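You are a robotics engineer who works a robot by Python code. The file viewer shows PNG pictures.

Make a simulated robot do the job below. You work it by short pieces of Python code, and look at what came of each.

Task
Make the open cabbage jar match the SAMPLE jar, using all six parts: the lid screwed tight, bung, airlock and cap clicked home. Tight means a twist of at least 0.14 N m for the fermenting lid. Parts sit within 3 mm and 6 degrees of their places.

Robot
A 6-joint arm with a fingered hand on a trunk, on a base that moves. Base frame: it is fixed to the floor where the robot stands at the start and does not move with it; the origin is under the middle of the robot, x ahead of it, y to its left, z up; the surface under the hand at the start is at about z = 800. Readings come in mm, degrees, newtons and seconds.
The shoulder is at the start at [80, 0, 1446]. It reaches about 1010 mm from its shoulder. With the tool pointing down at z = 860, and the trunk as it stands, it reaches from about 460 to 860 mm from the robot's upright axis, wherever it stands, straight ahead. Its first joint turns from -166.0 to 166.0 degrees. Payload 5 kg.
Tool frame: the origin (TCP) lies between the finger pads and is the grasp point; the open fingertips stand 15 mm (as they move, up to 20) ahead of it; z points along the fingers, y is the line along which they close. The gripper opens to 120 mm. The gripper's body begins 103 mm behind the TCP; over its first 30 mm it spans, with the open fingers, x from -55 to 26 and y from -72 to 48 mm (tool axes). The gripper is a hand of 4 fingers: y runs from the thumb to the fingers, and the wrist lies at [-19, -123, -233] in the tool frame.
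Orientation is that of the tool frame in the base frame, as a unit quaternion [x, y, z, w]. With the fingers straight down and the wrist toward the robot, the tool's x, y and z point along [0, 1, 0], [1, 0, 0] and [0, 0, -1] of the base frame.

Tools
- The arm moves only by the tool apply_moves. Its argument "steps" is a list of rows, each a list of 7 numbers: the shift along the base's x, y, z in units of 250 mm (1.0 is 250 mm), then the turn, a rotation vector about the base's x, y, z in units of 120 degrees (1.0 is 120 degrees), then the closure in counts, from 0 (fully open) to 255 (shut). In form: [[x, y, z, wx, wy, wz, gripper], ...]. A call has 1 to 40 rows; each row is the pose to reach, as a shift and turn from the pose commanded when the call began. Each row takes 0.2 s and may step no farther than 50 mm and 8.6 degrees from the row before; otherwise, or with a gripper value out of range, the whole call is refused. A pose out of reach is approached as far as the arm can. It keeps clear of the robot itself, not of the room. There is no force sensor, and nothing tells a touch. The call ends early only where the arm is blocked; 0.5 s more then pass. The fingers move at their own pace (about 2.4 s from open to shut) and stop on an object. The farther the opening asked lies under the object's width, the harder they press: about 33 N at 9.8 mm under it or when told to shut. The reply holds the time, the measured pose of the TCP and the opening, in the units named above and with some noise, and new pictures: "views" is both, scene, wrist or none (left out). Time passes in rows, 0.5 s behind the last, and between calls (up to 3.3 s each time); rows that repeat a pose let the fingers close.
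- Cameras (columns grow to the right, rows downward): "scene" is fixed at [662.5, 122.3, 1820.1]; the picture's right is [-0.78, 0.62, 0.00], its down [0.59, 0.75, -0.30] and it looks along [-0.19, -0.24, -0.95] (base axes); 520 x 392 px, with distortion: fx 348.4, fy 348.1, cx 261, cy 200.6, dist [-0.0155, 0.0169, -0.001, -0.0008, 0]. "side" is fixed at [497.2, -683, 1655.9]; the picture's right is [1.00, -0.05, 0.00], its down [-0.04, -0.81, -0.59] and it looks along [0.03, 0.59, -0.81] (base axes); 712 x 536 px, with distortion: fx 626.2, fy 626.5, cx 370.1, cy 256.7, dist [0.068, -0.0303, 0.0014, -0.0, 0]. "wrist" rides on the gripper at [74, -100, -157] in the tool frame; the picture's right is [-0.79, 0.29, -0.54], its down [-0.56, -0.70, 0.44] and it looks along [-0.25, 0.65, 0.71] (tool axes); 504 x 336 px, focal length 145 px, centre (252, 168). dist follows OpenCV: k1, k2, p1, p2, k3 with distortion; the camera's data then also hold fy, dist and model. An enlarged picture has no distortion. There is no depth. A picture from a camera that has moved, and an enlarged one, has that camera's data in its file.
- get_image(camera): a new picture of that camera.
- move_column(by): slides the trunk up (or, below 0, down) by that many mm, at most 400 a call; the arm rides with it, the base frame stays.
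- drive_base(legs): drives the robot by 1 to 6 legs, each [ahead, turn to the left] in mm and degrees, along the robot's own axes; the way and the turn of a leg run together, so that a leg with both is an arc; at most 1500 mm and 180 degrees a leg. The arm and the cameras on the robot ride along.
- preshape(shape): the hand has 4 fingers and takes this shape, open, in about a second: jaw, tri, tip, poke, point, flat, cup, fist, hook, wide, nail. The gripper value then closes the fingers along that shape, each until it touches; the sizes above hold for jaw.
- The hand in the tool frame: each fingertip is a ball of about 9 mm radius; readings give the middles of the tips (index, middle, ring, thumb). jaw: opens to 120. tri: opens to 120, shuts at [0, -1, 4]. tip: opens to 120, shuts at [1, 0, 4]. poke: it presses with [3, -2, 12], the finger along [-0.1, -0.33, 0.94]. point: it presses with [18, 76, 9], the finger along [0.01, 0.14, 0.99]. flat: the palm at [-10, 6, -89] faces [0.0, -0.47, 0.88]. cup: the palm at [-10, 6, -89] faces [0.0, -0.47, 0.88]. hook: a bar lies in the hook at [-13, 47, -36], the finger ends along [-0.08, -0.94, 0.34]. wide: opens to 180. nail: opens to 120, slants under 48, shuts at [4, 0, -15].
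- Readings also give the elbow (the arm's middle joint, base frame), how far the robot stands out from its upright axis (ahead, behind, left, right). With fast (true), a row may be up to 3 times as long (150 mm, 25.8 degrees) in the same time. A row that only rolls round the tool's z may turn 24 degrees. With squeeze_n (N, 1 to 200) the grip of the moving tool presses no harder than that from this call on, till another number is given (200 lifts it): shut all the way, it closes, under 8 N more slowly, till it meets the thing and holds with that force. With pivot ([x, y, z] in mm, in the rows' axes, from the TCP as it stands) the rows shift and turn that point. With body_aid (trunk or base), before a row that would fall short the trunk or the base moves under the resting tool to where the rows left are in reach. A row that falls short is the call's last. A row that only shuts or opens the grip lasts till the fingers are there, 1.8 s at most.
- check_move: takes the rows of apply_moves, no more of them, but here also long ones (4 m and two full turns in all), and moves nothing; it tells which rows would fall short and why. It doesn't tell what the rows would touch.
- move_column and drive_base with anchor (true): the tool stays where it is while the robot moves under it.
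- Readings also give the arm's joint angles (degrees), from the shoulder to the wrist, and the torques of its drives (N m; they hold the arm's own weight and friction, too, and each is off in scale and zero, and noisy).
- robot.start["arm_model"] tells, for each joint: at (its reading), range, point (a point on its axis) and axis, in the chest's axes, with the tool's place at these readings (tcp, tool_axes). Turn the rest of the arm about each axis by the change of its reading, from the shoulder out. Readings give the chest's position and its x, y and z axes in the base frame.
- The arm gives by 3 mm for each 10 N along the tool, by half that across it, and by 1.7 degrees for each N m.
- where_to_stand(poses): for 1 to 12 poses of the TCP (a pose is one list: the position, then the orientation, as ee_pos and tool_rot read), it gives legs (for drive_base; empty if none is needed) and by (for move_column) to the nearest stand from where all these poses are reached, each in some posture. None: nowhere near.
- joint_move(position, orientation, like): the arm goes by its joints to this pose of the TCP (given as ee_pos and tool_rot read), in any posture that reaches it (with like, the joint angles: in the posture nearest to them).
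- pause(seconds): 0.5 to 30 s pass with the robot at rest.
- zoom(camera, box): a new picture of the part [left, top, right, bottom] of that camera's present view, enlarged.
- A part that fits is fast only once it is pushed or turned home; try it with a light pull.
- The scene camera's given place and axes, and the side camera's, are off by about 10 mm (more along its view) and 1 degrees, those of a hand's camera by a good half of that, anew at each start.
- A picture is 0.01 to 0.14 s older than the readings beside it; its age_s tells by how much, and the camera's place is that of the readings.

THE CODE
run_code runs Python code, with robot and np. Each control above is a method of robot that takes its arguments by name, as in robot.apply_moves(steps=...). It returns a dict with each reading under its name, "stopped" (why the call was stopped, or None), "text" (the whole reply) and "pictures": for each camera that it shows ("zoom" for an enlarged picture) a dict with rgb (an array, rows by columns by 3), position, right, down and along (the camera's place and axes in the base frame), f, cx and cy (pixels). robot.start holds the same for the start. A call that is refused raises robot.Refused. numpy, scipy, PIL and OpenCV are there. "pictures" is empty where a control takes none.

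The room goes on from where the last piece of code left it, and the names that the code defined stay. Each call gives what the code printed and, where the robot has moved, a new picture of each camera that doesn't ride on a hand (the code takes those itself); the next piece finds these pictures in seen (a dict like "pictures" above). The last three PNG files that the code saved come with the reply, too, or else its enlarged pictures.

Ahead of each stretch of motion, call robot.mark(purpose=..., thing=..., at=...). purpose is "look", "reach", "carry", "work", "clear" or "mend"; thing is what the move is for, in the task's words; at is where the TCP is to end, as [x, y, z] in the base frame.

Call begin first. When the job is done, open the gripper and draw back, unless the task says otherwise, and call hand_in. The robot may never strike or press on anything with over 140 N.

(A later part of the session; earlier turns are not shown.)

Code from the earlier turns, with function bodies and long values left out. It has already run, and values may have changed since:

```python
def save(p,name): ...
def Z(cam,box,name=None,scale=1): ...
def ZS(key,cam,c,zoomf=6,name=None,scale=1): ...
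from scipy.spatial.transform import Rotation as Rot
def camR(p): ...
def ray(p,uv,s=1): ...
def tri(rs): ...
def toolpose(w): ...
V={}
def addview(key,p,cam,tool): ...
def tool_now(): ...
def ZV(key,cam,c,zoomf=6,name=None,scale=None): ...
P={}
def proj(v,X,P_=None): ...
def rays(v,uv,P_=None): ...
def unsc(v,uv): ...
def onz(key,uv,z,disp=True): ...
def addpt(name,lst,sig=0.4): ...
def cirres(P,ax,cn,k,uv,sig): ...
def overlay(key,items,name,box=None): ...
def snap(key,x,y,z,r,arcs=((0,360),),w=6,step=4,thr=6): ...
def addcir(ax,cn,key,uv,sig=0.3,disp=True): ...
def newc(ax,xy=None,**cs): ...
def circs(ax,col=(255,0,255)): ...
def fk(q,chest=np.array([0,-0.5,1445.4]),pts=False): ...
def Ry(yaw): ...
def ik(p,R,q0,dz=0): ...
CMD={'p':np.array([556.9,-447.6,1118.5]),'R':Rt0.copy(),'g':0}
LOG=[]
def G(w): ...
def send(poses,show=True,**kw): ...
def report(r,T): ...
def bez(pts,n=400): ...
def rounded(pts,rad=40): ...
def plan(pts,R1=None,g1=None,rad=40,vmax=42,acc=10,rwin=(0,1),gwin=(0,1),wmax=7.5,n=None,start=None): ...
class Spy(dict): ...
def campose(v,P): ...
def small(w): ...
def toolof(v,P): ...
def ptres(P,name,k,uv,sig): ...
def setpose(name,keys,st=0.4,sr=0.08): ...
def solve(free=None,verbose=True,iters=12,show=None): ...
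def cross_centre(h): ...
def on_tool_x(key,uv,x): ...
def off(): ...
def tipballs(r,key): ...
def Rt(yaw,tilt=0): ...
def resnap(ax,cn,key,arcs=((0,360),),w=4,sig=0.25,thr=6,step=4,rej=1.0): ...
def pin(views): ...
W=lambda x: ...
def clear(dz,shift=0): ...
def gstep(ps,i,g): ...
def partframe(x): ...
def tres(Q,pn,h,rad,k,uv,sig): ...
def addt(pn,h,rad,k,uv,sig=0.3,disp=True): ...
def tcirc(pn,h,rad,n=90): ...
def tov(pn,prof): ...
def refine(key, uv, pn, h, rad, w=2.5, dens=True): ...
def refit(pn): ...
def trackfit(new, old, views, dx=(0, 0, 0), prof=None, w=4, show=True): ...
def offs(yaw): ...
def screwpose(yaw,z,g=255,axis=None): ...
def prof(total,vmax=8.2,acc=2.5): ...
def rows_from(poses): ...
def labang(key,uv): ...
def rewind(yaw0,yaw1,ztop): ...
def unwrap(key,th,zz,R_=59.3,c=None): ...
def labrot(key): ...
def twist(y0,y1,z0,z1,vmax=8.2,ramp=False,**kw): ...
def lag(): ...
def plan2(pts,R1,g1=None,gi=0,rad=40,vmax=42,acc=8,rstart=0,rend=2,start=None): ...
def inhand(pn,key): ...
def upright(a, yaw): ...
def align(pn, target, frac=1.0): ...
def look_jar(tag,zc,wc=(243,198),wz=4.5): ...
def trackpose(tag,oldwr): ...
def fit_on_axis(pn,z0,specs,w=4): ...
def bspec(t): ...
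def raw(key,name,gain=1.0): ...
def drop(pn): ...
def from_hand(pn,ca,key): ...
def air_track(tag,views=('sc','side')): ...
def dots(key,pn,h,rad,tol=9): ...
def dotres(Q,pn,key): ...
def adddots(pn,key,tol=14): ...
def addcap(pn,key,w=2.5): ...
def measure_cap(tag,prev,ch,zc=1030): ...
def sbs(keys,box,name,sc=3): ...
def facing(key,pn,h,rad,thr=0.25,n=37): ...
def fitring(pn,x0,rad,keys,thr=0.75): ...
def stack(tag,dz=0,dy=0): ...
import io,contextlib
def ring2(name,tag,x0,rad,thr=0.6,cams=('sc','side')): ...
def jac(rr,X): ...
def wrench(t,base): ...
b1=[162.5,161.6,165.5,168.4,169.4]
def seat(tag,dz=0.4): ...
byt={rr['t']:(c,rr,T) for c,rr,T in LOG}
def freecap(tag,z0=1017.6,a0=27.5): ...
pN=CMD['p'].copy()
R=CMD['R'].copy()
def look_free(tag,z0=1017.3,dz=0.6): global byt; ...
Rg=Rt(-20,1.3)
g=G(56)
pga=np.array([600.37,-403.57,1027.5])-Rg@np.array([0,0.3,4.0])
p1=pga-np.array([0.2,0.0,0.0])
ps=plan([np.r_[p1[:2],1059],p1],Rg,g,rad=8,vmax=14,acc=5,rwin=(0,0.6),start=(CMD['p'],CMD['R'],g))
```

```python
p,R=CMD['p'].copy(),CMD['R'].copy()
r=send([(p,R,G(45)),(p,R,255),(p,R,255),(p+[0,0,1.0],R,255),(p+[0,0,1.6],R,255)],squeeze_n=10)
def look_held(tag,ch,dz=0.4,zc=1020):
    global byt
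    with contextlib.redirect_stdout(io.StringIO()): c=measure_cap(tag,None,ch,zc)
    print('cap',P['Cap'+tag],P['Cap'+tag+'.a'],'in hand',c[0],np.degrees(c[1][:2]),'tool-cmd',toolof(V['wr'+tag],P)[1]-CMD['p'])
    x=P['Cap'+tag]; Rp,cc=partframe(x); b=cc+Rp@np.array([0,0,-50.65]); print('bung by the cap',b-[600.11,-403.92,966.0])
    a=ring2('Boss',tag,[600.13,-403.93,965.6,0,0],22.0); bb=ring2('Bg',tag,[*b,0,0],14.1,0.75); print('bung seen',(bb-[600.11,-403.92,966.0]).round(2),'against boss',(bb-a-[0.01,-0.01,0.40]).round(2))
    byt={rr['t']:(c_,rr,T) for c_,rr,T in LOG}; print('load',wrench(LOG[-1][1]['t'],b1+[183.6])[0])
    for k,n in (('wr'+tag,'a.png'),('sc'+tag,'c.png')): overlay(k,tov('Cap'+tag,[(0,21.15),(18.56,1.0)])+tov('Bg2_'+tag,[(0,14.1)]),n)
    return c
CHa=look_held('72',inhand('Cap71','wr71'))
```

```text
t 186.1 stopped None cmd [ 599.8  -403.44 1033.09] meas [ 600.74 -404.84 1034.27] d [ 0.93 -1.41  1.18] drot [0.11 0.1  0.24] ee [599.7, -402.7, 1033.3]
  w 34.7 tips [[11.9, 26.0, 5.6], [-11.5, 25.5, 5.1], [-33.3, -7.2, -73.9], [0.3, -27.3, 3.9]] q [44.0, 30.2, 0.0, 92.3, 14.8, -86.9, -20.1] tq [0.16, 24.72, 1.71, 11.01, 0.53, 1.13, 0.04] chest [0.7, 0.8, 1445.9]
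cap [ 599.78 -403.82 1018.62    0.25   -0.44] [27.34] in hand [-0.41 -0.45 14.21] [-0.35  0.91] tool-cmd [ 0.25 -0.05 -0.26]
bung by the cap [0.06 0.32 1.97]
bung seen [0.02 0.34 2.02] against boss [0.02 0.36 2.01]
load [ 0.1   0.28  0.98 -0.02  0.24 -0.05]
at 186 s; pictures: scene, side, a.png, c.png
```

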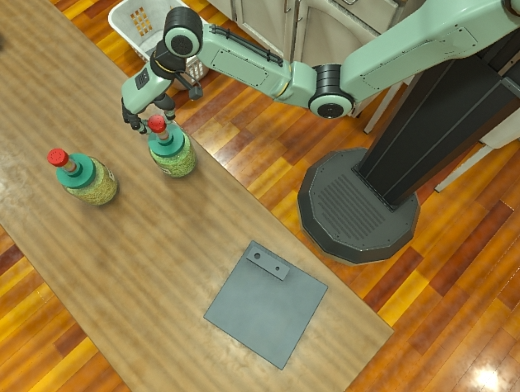

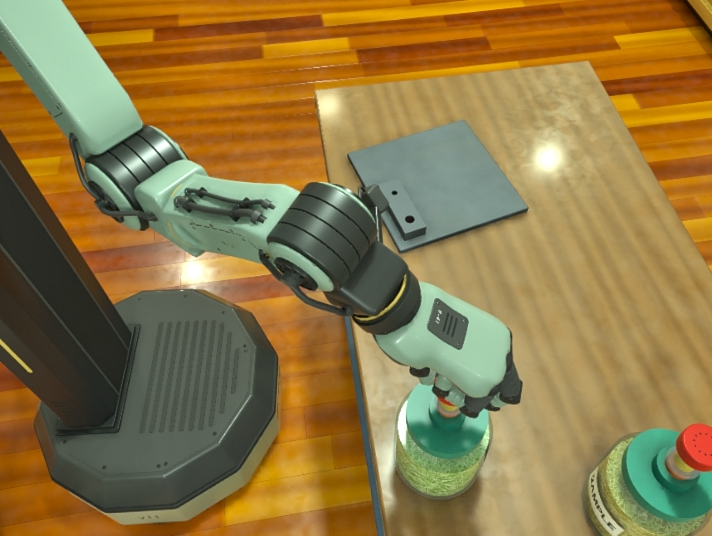

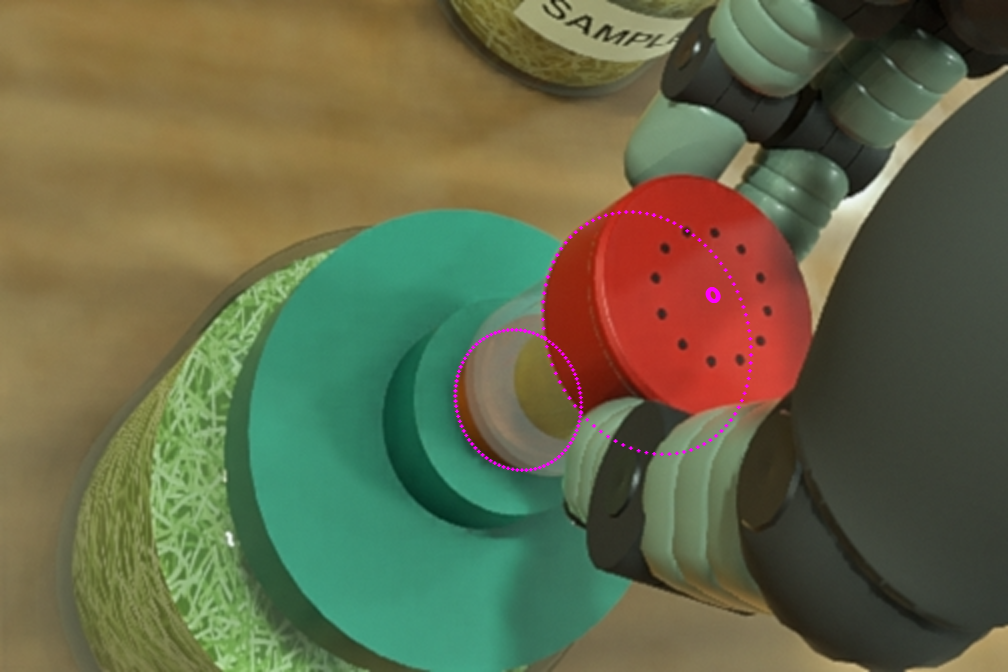

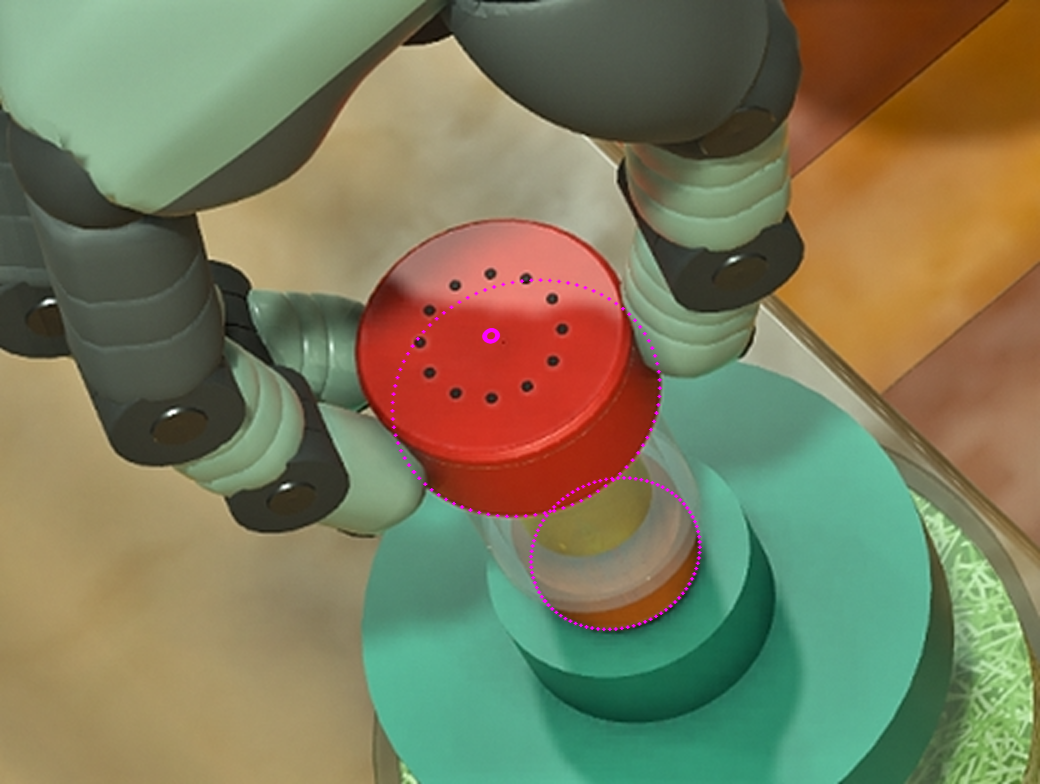

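```python
R1=Rot.from_rotvec(np.radians([-0.25,0.44,0])).as_matrix()@CMD['R']
p1=CMD['p']+[0.45,0,43]
robot.mark(purpose='mend',thing='bung',at=[float(x) for x in p1])
r=send(plan([p1],R1,acc=4,vmax=14,rwin=(0.4,1)))
CHa=look_held('73',CHa,zc=1040)
raw('side73','b.png')
```

```text
t 187.8 stopped None cmd [ 600.25 -403.44 1076.09] meas [ 600.83 -403.55 1076.51] d [ 0.58 -0.11  0.42] drot [ 0.05 -0.06  0.2 ] ee [600.7, -403.7, 1075.8]
  w 34.7 tips [[11.9, 26.0, 5.6], [-11.5, 25.5, 5.1], [-33.5, -5.6, -78.9], [0.3, -27.3, 3.9]] q [43.7, 33.2, 0.0, 95.2, 14.2, -92.6, -18.7] tq [-0.12, 25.33, 1.41, 9.91, 0.49, 1.17, 0.06] chest [0.7, 0.6, 1445.9]
cap [ 600.44 -403.72 1061.22    0.01   -0.15] [27.32] in hand [-0.39 -0.43 14.25] [-0.51  0.95] tool-cmd [ 0.5   0.13 -0.63]
bung by the cap [ 0.46  0.2  44.57]
bung seen [ 0.44  0.22 44.69] against boss [ 0.43  0.18 44.63]
load [ 1.44 -0.45  0.63  0.18  0.63 -0.04]
at 188 s; pictures: scene, side, a.png, c.png, b.png
```

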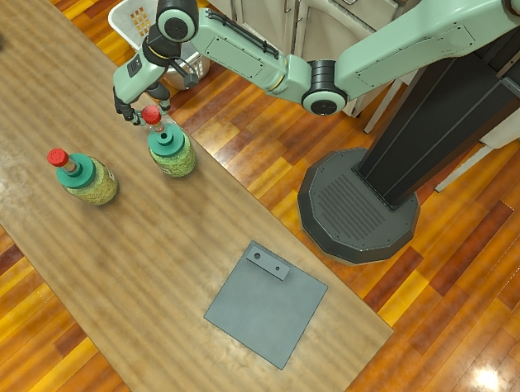

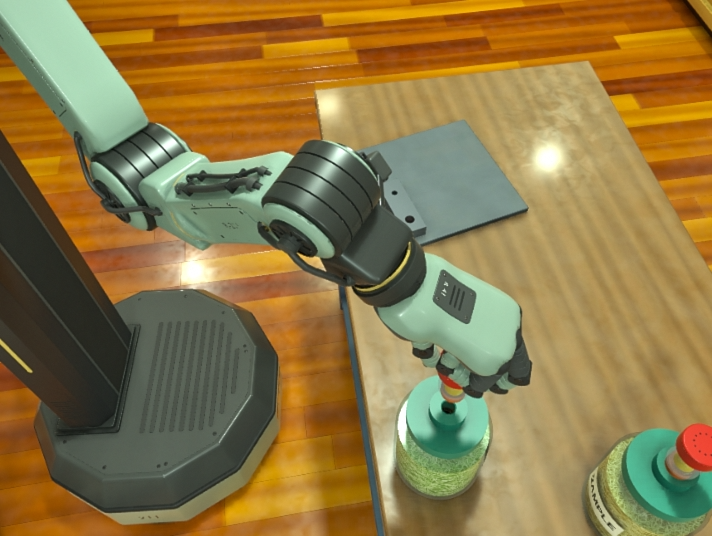

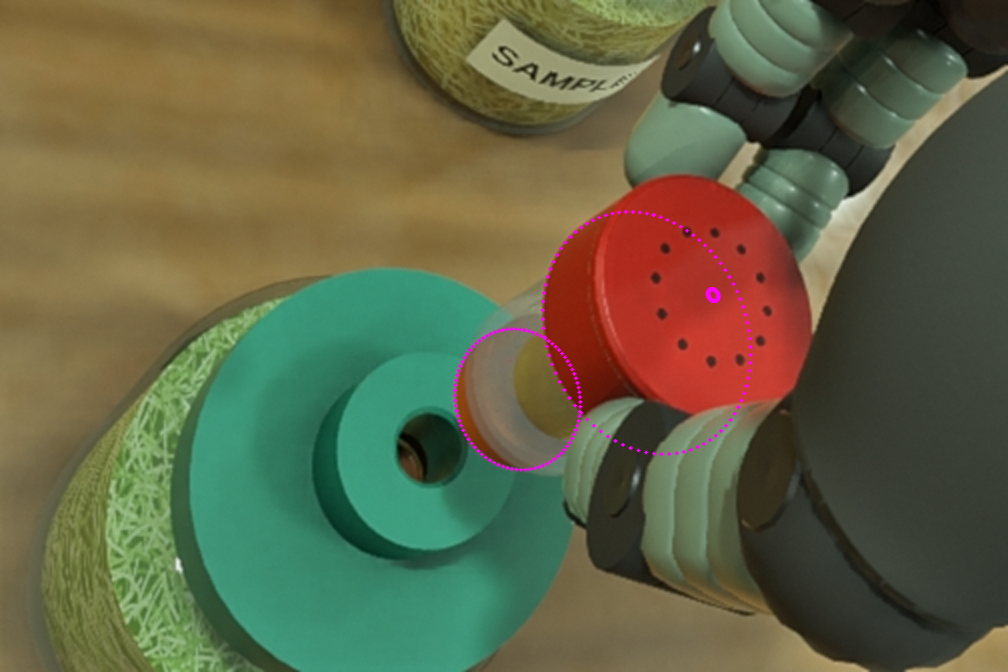

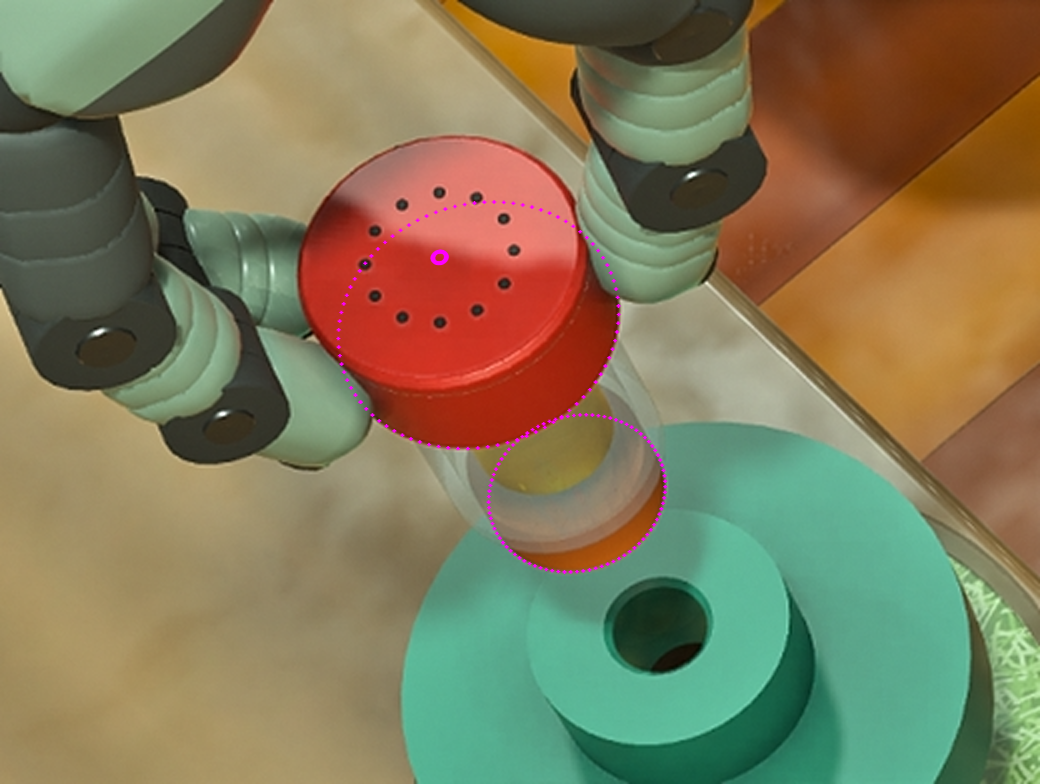

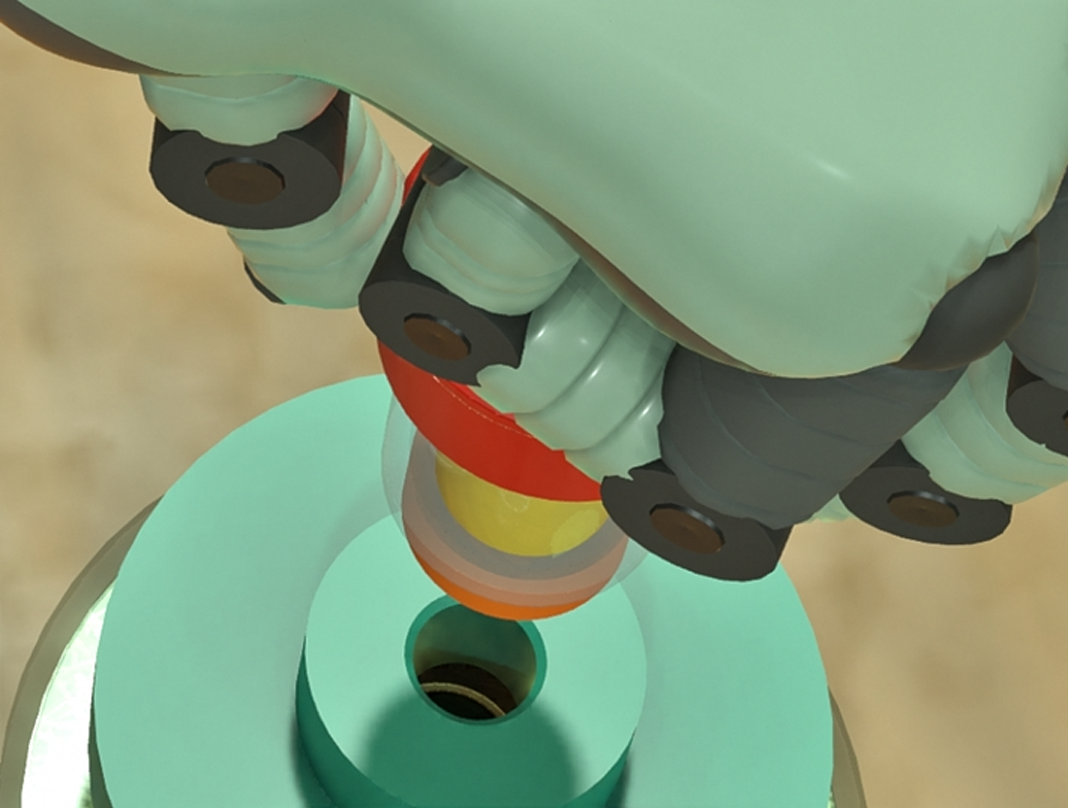

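```python
p1=CMD['p']+[-0.15,-0.45,-41.8]
robot.mark(purpose='mend',thing='bung',at=[float(x) for x in p1])
ps=plan([p1],acc=3,vmax=12)
r=send(ps)
CHa=look_held('74',CHa)
```

```text
t 189.6 stopped None cmd [ 600.1  -403.89 1034.29] meas [ 599.73 -403.32 1033.61] d [-0.37  0.56 -0.68] drot [ 0.05 -0.07  0.13] ee [600.4, -403.2, 1033.3]
  w 33.0 tips [[12.1, 25.4, 4.2], [-11.2, 25.2, 5.5], [-33.5, -5.6, -78.9], [1.1, -28.4, 3.7]] q [43.8, 30.3, 0.0, 92.3, 14.2, -87.1, -20.2] tq [0.5, 23.98, 2.15, 11.41, 0.43, 1.27, 0.12] chest [0.6, 0.8, 1445.9]
cap [ 599.94 -403.58 1018.66   -0.51   -0.61] [26.21] in hand [-0.1  -0.52 14.53] [-0.12  0.29] tool-cmd [ 0.15  0.41 -1.09]
bung by the cap [ 0.37 -0.11  2.02]
bung seen [ 0.27 -0.    2.08] against boss [0.27 0.02 2.06]
load [-0.3  -0.01  0.17 -0.03 -0.05 -0.12]
at 190 s; pictures: scene, side, a.png, c.png
```

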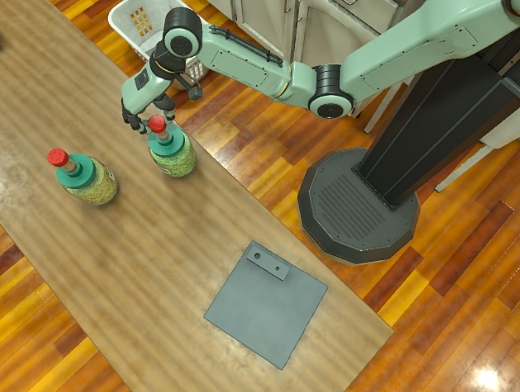

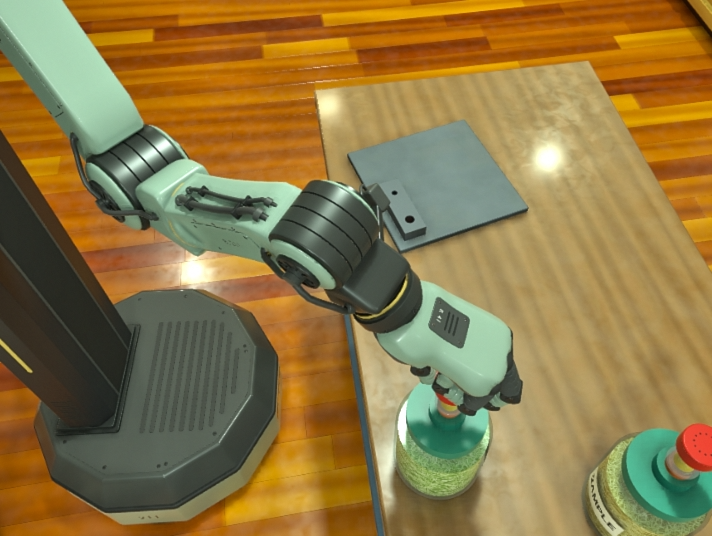

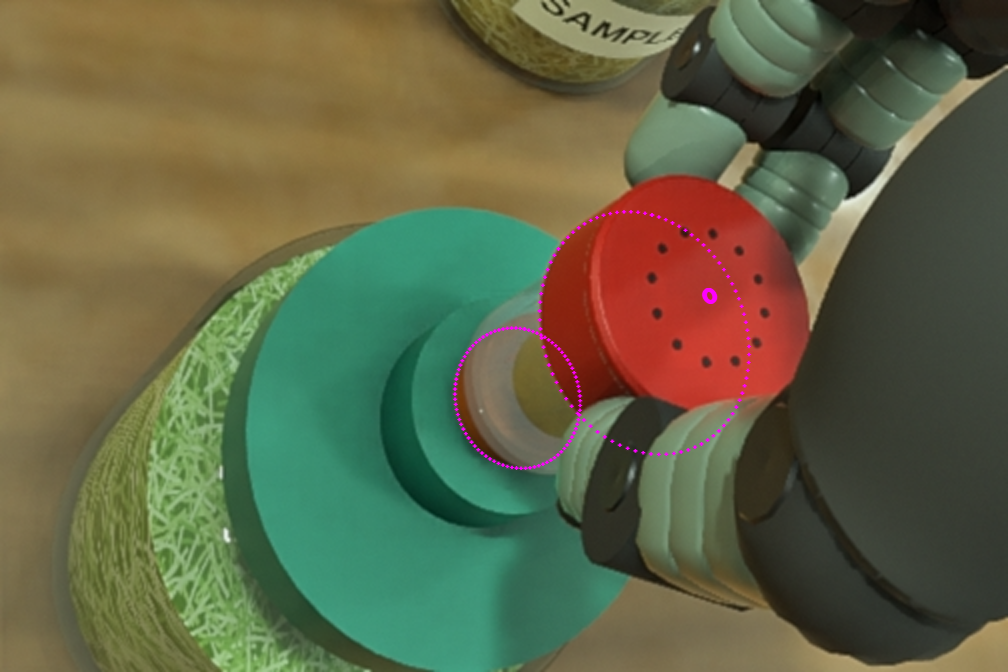

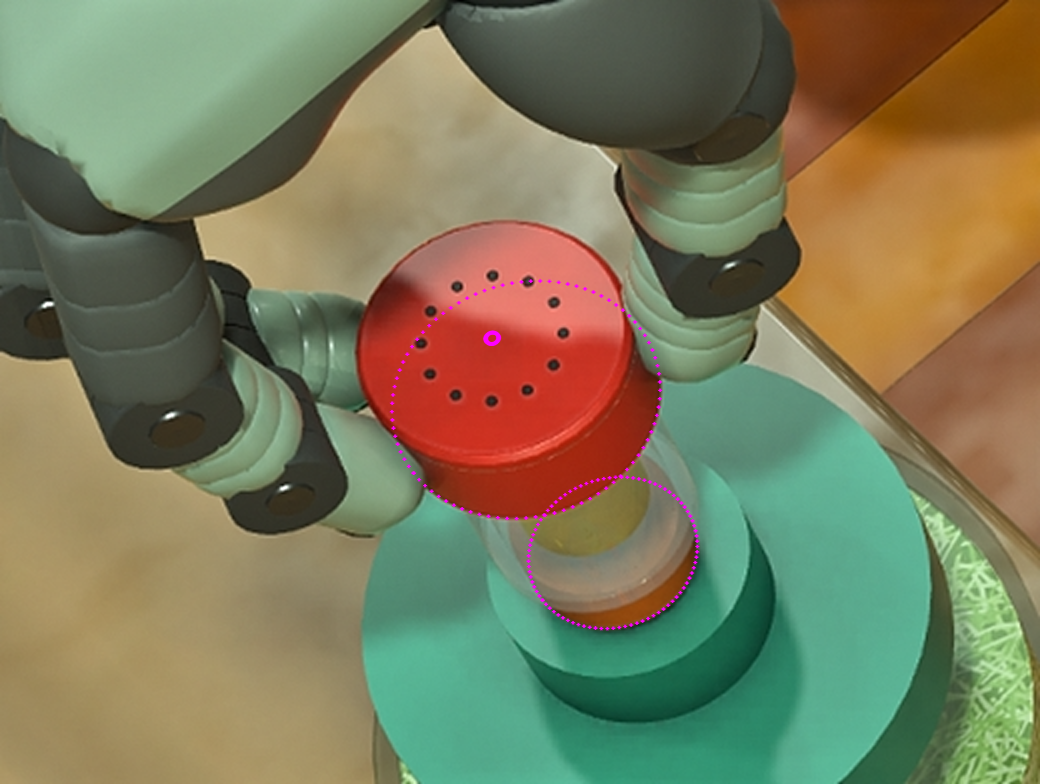

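```python
R1=Rot.from_rotvec(np.radians([0.45,0.55,0])).as_matrix()@CMD['R']
p1=CMD['p']+[0.35,-0.5,-0.8]
r=send([(p1,R1,255)])
CHa=look_held('75',CHa)
```

```text
t 190.1 stopped None cmd [ 600.45 -404.39 1033.49] meas [ 601.68 -405.21 1032.43] d [ 1.22 -0.83 -1.06] drot [-0.06 -0.16  0.13] ee [601.2, -406.0, 1034.0]
  w 33.0 tips [[12.1, 25.4, 4.2], [-11.2, 25.2, 5.5], [-33.5, -5.6, -78.9], [1.1, -28.4, 3.7]] q [43.7, 30.8, 0.0, 91.7, 14.2, -87.4, -20.1] tq [0.07, 24.67, 2.07, 11.09, 0.56, 1.19, 0.0] chest [0.8, 0.7, 1445.9]
cap [ 600.62 -404.22 1018.31    0.16   -0.06] [26.22] in hand [-0.   -0.64 14.41] [-0.38  0.51] tool-cmd [ 0.66  0.05 -0.76]
bung by the cap [ 0.56 -0.16  1.66]
bung seen [ 0.47 -0.11  1.75] against boss [ 0.48 -0.09  1.74]
load [ 0.2   0.39  0.85 -0.09  0.2  -0.03]
at 190 s; pictures: scene, side, a.png, c.png
```

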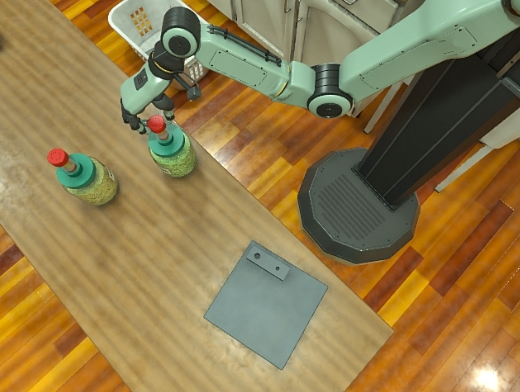

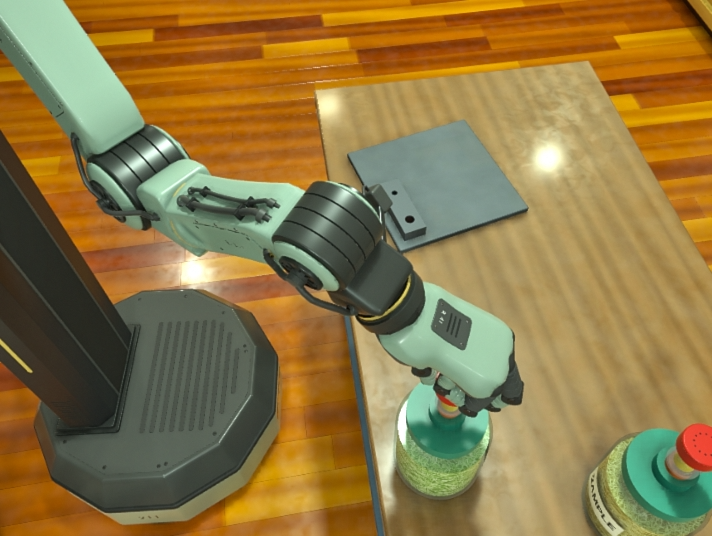

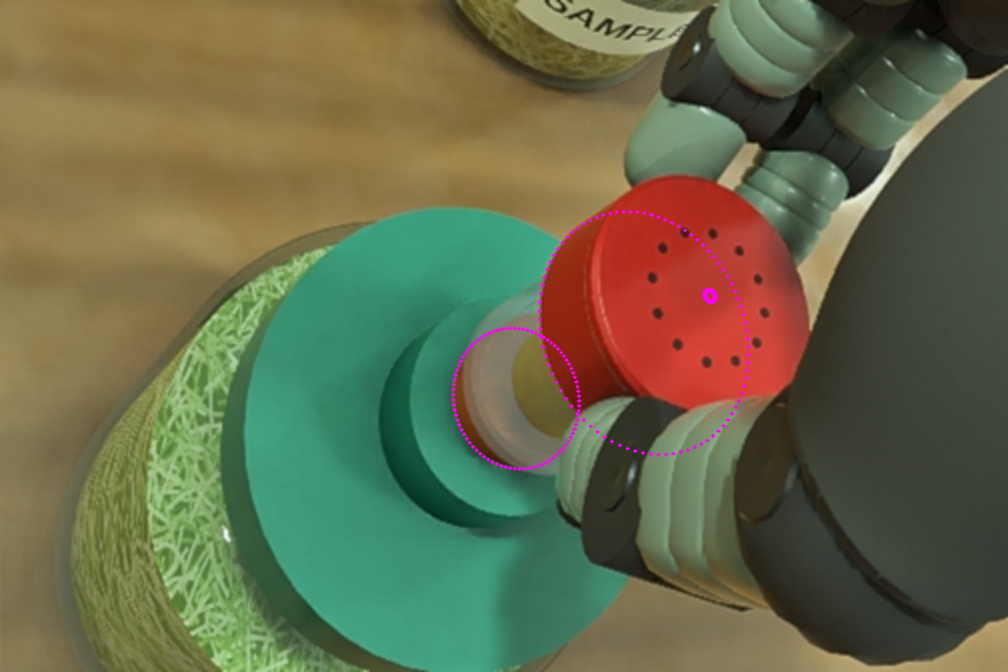

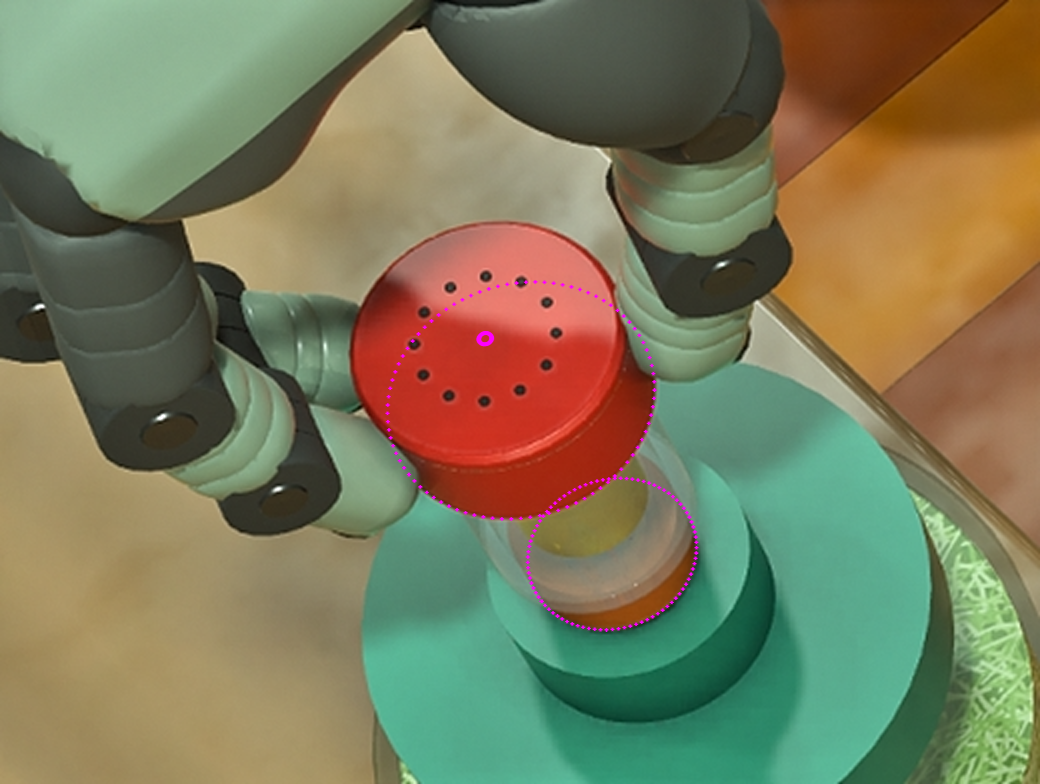

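```python
r=send([(CMD['p']+[-0.55,0.1,-0.2],CMD['R'],255)])
CHa=look_held('76',CHa)
```

```text
t 190.4 stopped None cmd [ 599.9  -404.29 1033.29] meas [ 601.58 -405.16 1032.56] d [ 1.67 -0.87 -0.73] drot [-0.08 -0.16  0.13] ee [601.1, -405.8, 1034.1]
  w 33.0 tips [[12.1, 25.4, 4.2], [-11.2, 25.2, 5.5], [-33.5, -5.6, -78.9], [1.1, -28.4, 3.7]] q [43.7, 30.8, 0.0, 91.7, 14.2, -87.4, -20.1] tq [0.4, 24.45, 1.67, 11.03, 0.5, 1.37, 0.03] chest [0.6, 0.8, 1445.9]
cap [ 600.52 -404.11 1018.34    0.01   -0.09] [26.19] in hand [-0.03 -0.63 14.44] [-0.26  0.41] tool-cmd [ 1.12  0.08 -0.51]
bung by the cap [ 0.49 -0.18  1.7 ]
bung seen [ 0.46 -0.1   1.78] against boss [ 0.45 -0.08  1.76]
load [ 0.45 -0.29  0.11 -0.03  0.07 -0.05]
at 190 s; pictures: scene, side, a.png, c.png
```

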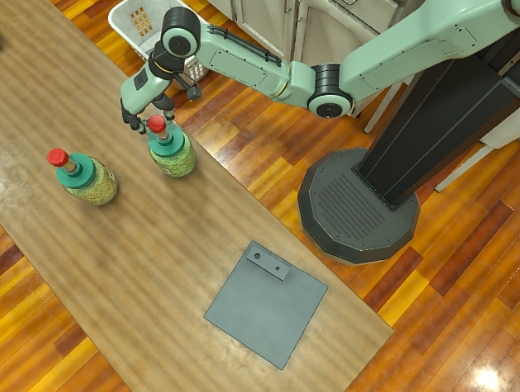

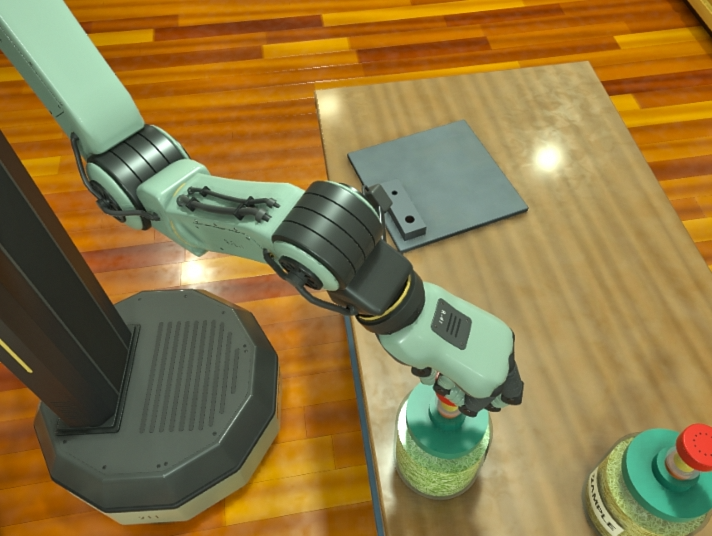

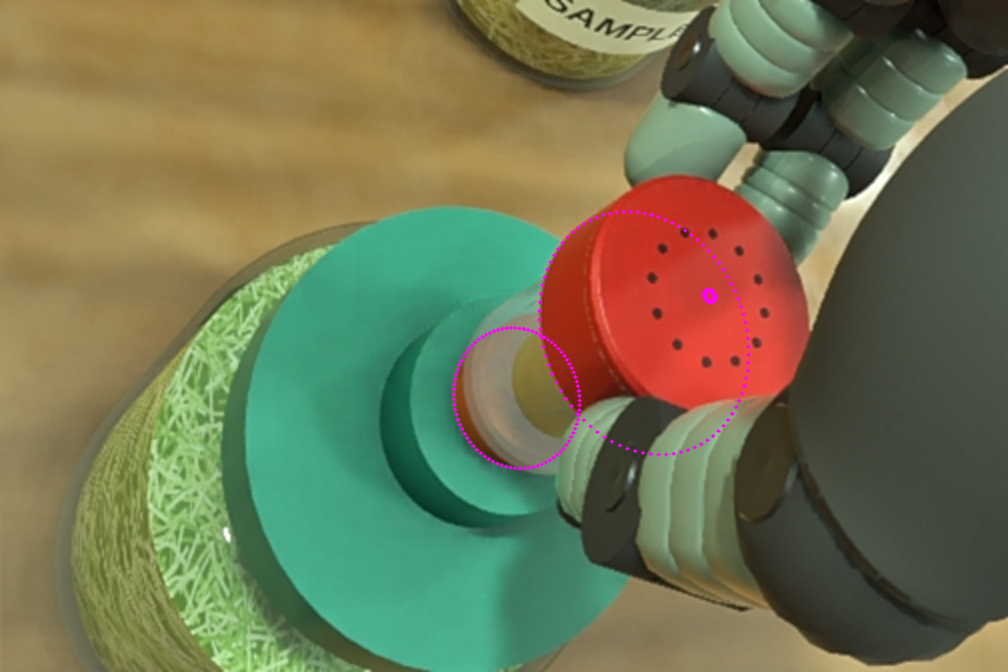

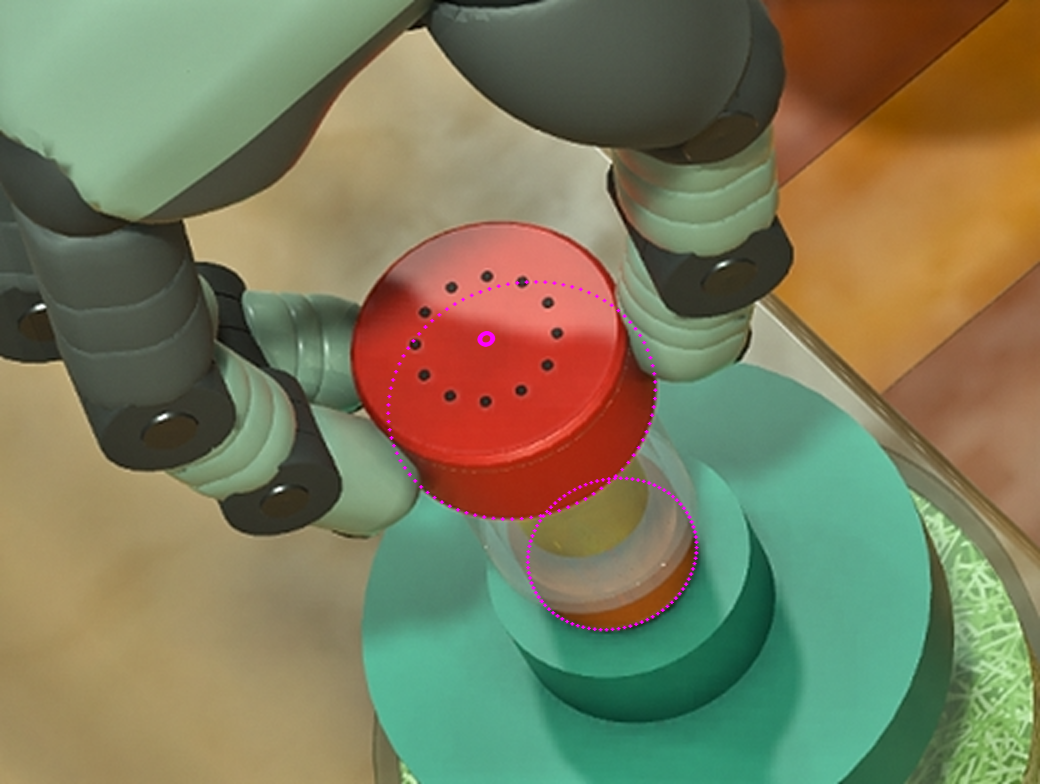

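```python
p=CMD['p']+[0.1,-0.05,0]
r=send([(p+[0,0,-0.8],CMD['R'],255),(p+[0,0,-1.3],CMD['R'],255)])
CHa=look_held('77',CHa)
```

```text
t 190.9 stopped None cmd [ 600.   -404.34 1031.99] meas [ 601.67 -405.06 1033.92] d [ 1.67 -0.73  1.93] drot [-0.04 -0.19  0.2 ] ee [599.5, -405.3, 1032.6]
  w 32.5 tips [[12.1, 25.4, 4.2], [-10.5, 26.2, 4.3], [-33.5, -5.6, -78.9], [0.5, -27.8, 4.1]] q [43.7, 30.7, 0.0, 91.6, 14.2, -87.3, -20.1] tq [0.75, 24.12, 1.52, 10.67, 0.51, 1.01, -0.02] chest [0.5, 0.9, 1445.9]
cap [ 600.6  -404.35 1017.63    0.09    0.1 ] [26.54] in hand [-0.17 -0.55 14.42] [-0.27  0.66] tool-cmd [1.07 0.06 0.06]
bung by the cap [ 0.4  -0.36  0.98]
bung seen [ 0.39 -0.26  1.08] against boss [ 0.4  -0.24  1.07]
load [-0.67  0.14  0.25  0.02  0.06  0.02]
at 191 s; pictures: scene, side, a.png, c.png
```

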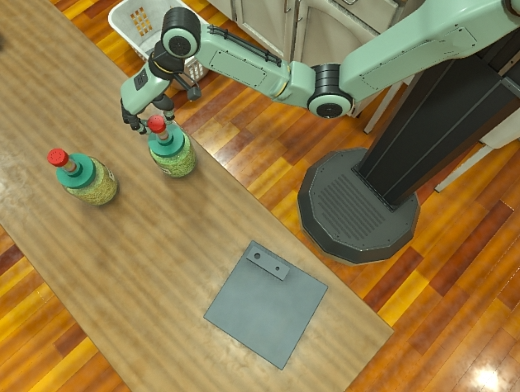

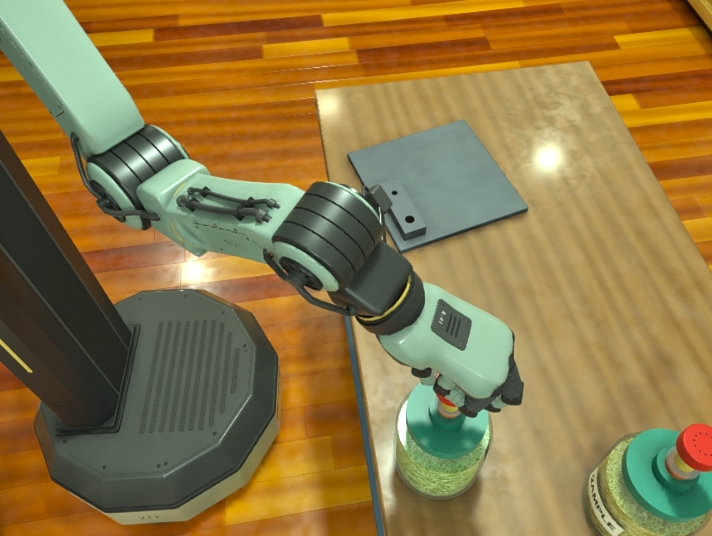

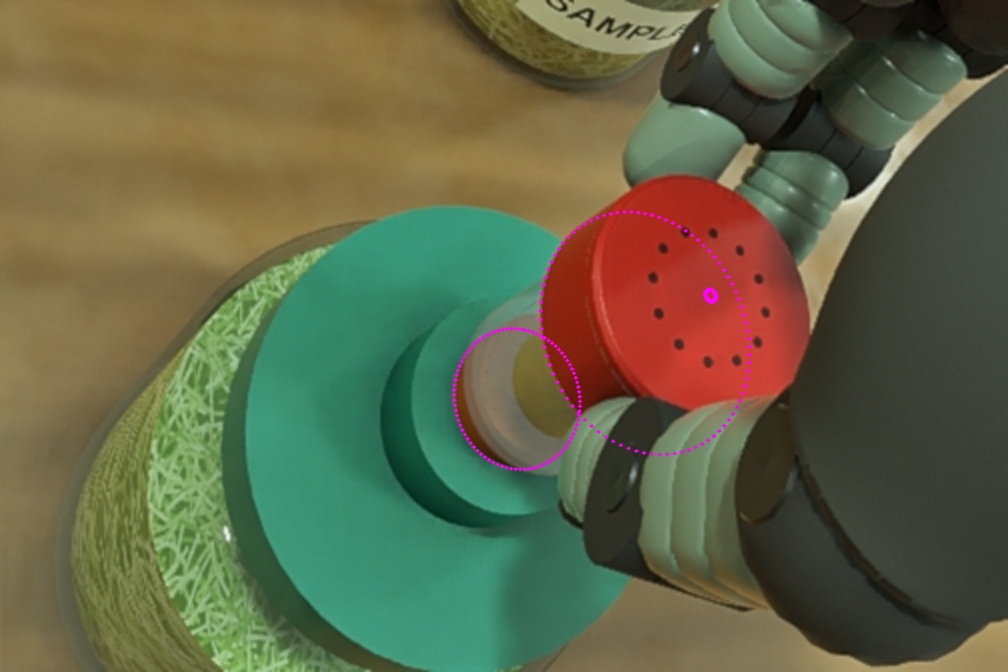

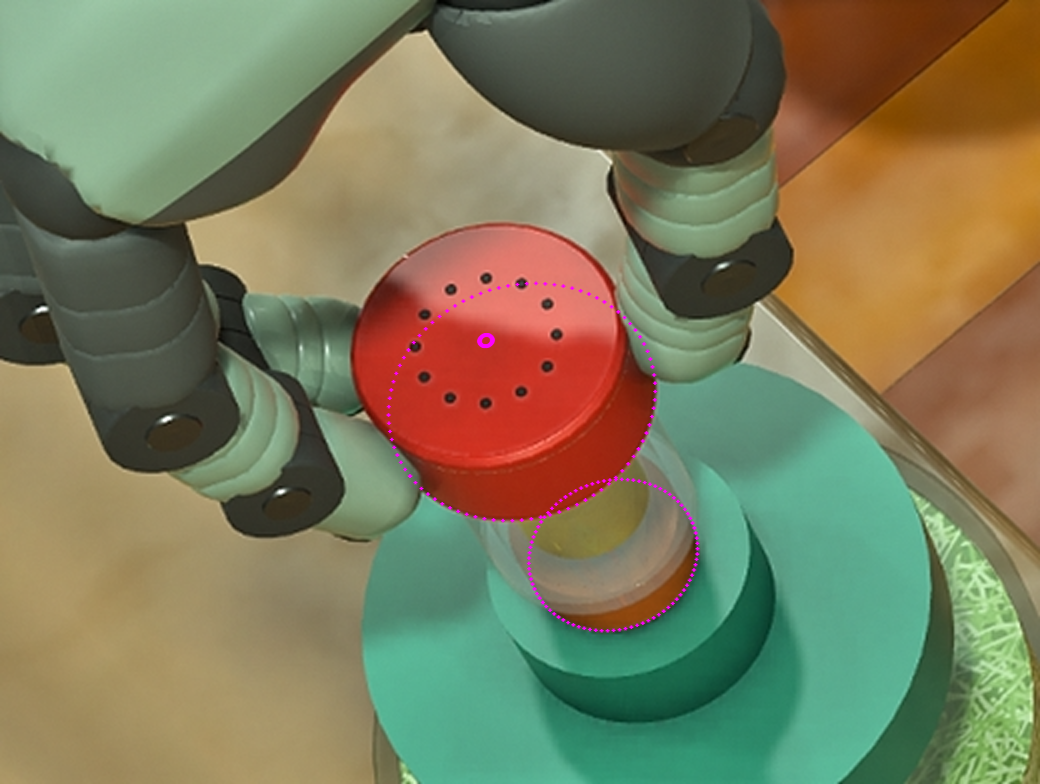

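```python
p=CMD['p']+[-0.6,0.35,0]; R=CMD['R'].copy()
robot.mark(purpose='mend',thing='bung',at=[float(p[0]),float(p[1]),1030.0])
r=send([(p+[0,0,z],R,255) for z in (0,-1,-3,-5.5,-7.5)])
CHb=look_held('78',CHa)
```

```text
t 192.1 stopped None cmd [ 599.4  -403.99 1024.49] meas [ 600.6  -403.56 1030.1 ] d [1.2  0.43 5.61] drot [-0.26 -0.49  0.2 ] ee [599.9, -404.1, 1030.9]
  w 32.8 tips [[12.1, 25.4, 4.2], [-10.5, 26.2, 4.3], [-33.5, -5.6, -78.9], [0.5, -27.8, 4.1]] q [43.8, 30.3, 0.0, 91.6, 14.3, -86.6, -20.3] tq [0.88, 19.06, 2.48, 6.91, 0.05, 0.17, -0.17] chest [-1.0, 0.5, 1445.9]
cap [ 599.66 -404.1  1016.26   -0.08    0.04] [27.17] in hand [-0.41 -0.4  13.44] [-0.21  0.88] tool-cmd [0.61 0.28 5.21]
bung by the cap [-0.49 -0.25 -0.39]
bung seen [-0.4  -0.19 -0.2 ] against boss [-0.4  -0.18 -0.2 ]
load [-0.19 -0.33 -8.12  0.07  0.11  0.07]
at 192 s; pictures: scene, side, a.png, c.png
```

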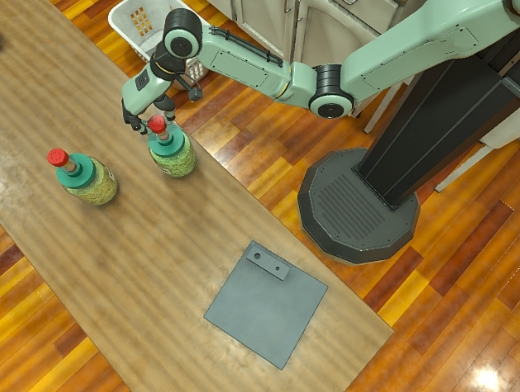

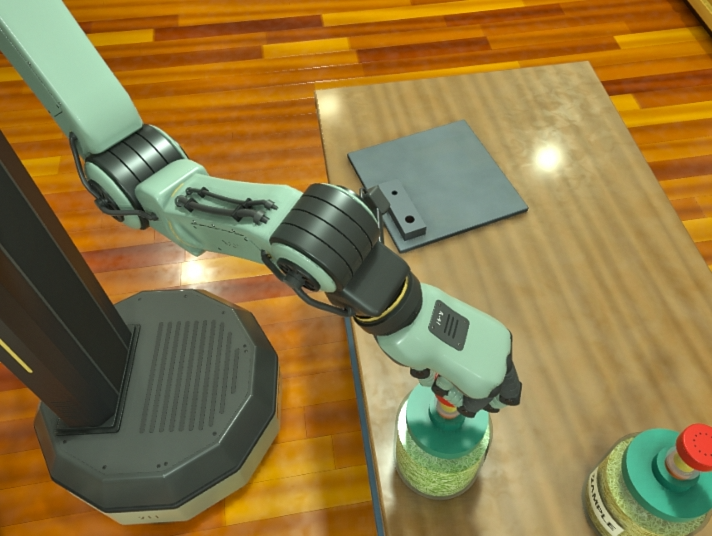

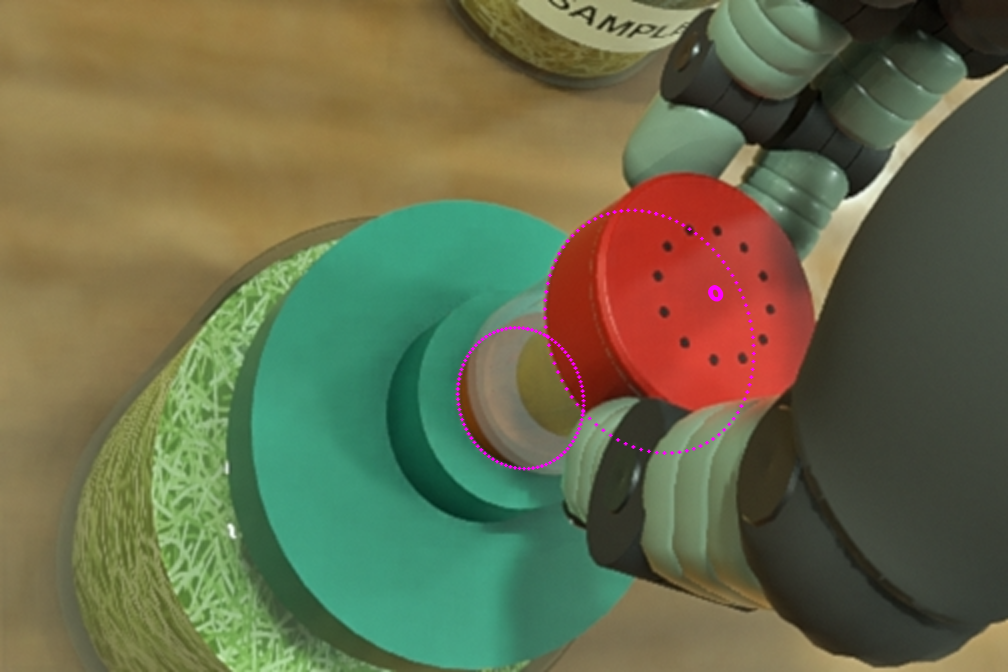

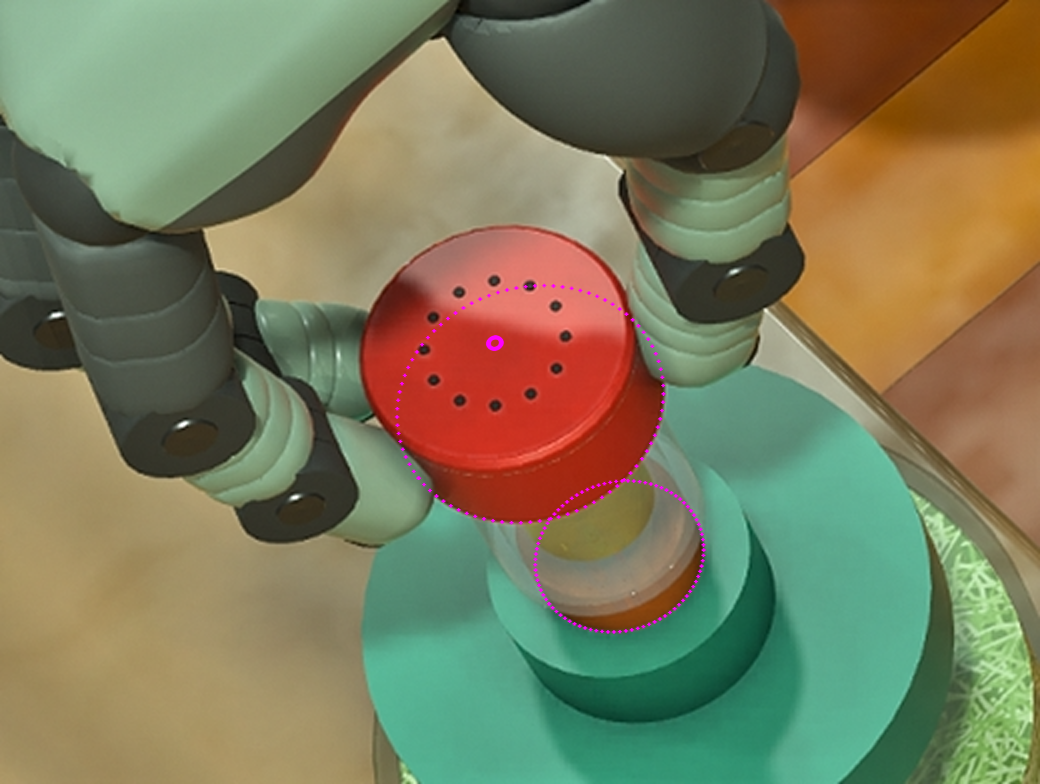

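```python
R=CMD['R'].copy(); xy=np.array([599.9,-404.1])
robot.mark(purpose='mend',thing='bung',at=[599.9,-404.1,1032.2])
r=send([(np.r_[xy,z],R,255) for z in (1028,1032.5,1036,1038,1037.5,1035,1033,1032.0)])
CHb=look_held('79',CHa)
```

```text
t 194.0 stopped None cmd [ 599.9 -404.1 1032. ] meas [ 600.11 -403.94 1032.05] d [0.21 0.16 0.05] drot [-0.09 -0.29  0.18] ee [600.1, -403.7, 1033.3]
  w 32.3 tips [[12.2, 26.0, 5.0], [-10.5, 26.2, 4.3], [-33.5, -5.6, -78.9], [0.5, -27.8, 4.1]] q [43.8, 30.5, 0.0, 91.9, 14.2, -87.3, -20.2] tq [0.68, 22.73, 1.7, 9.8, 0.46, 0.86, -0.1] chest [-0.5, -0.3, 1445.2]
cap [ 599.63 -404.3  1017.61    0.07   -0.15] [27.21] in hand [-0.33 -0.34 14.3 ] [-0.35  0.54] tool-cmd [ 0.03  0.11 -0.09]
bung by the cap [-0.34 -0.32  0.96]
bung seen [-0.33 -0.33  1.07] against boss [-0.34 -0.31  1.07]
load [-0.45  0.2  -2.06 -0.05  0.    0.05]
at 194 s; pictures: scene, side, a.png, c.png
```

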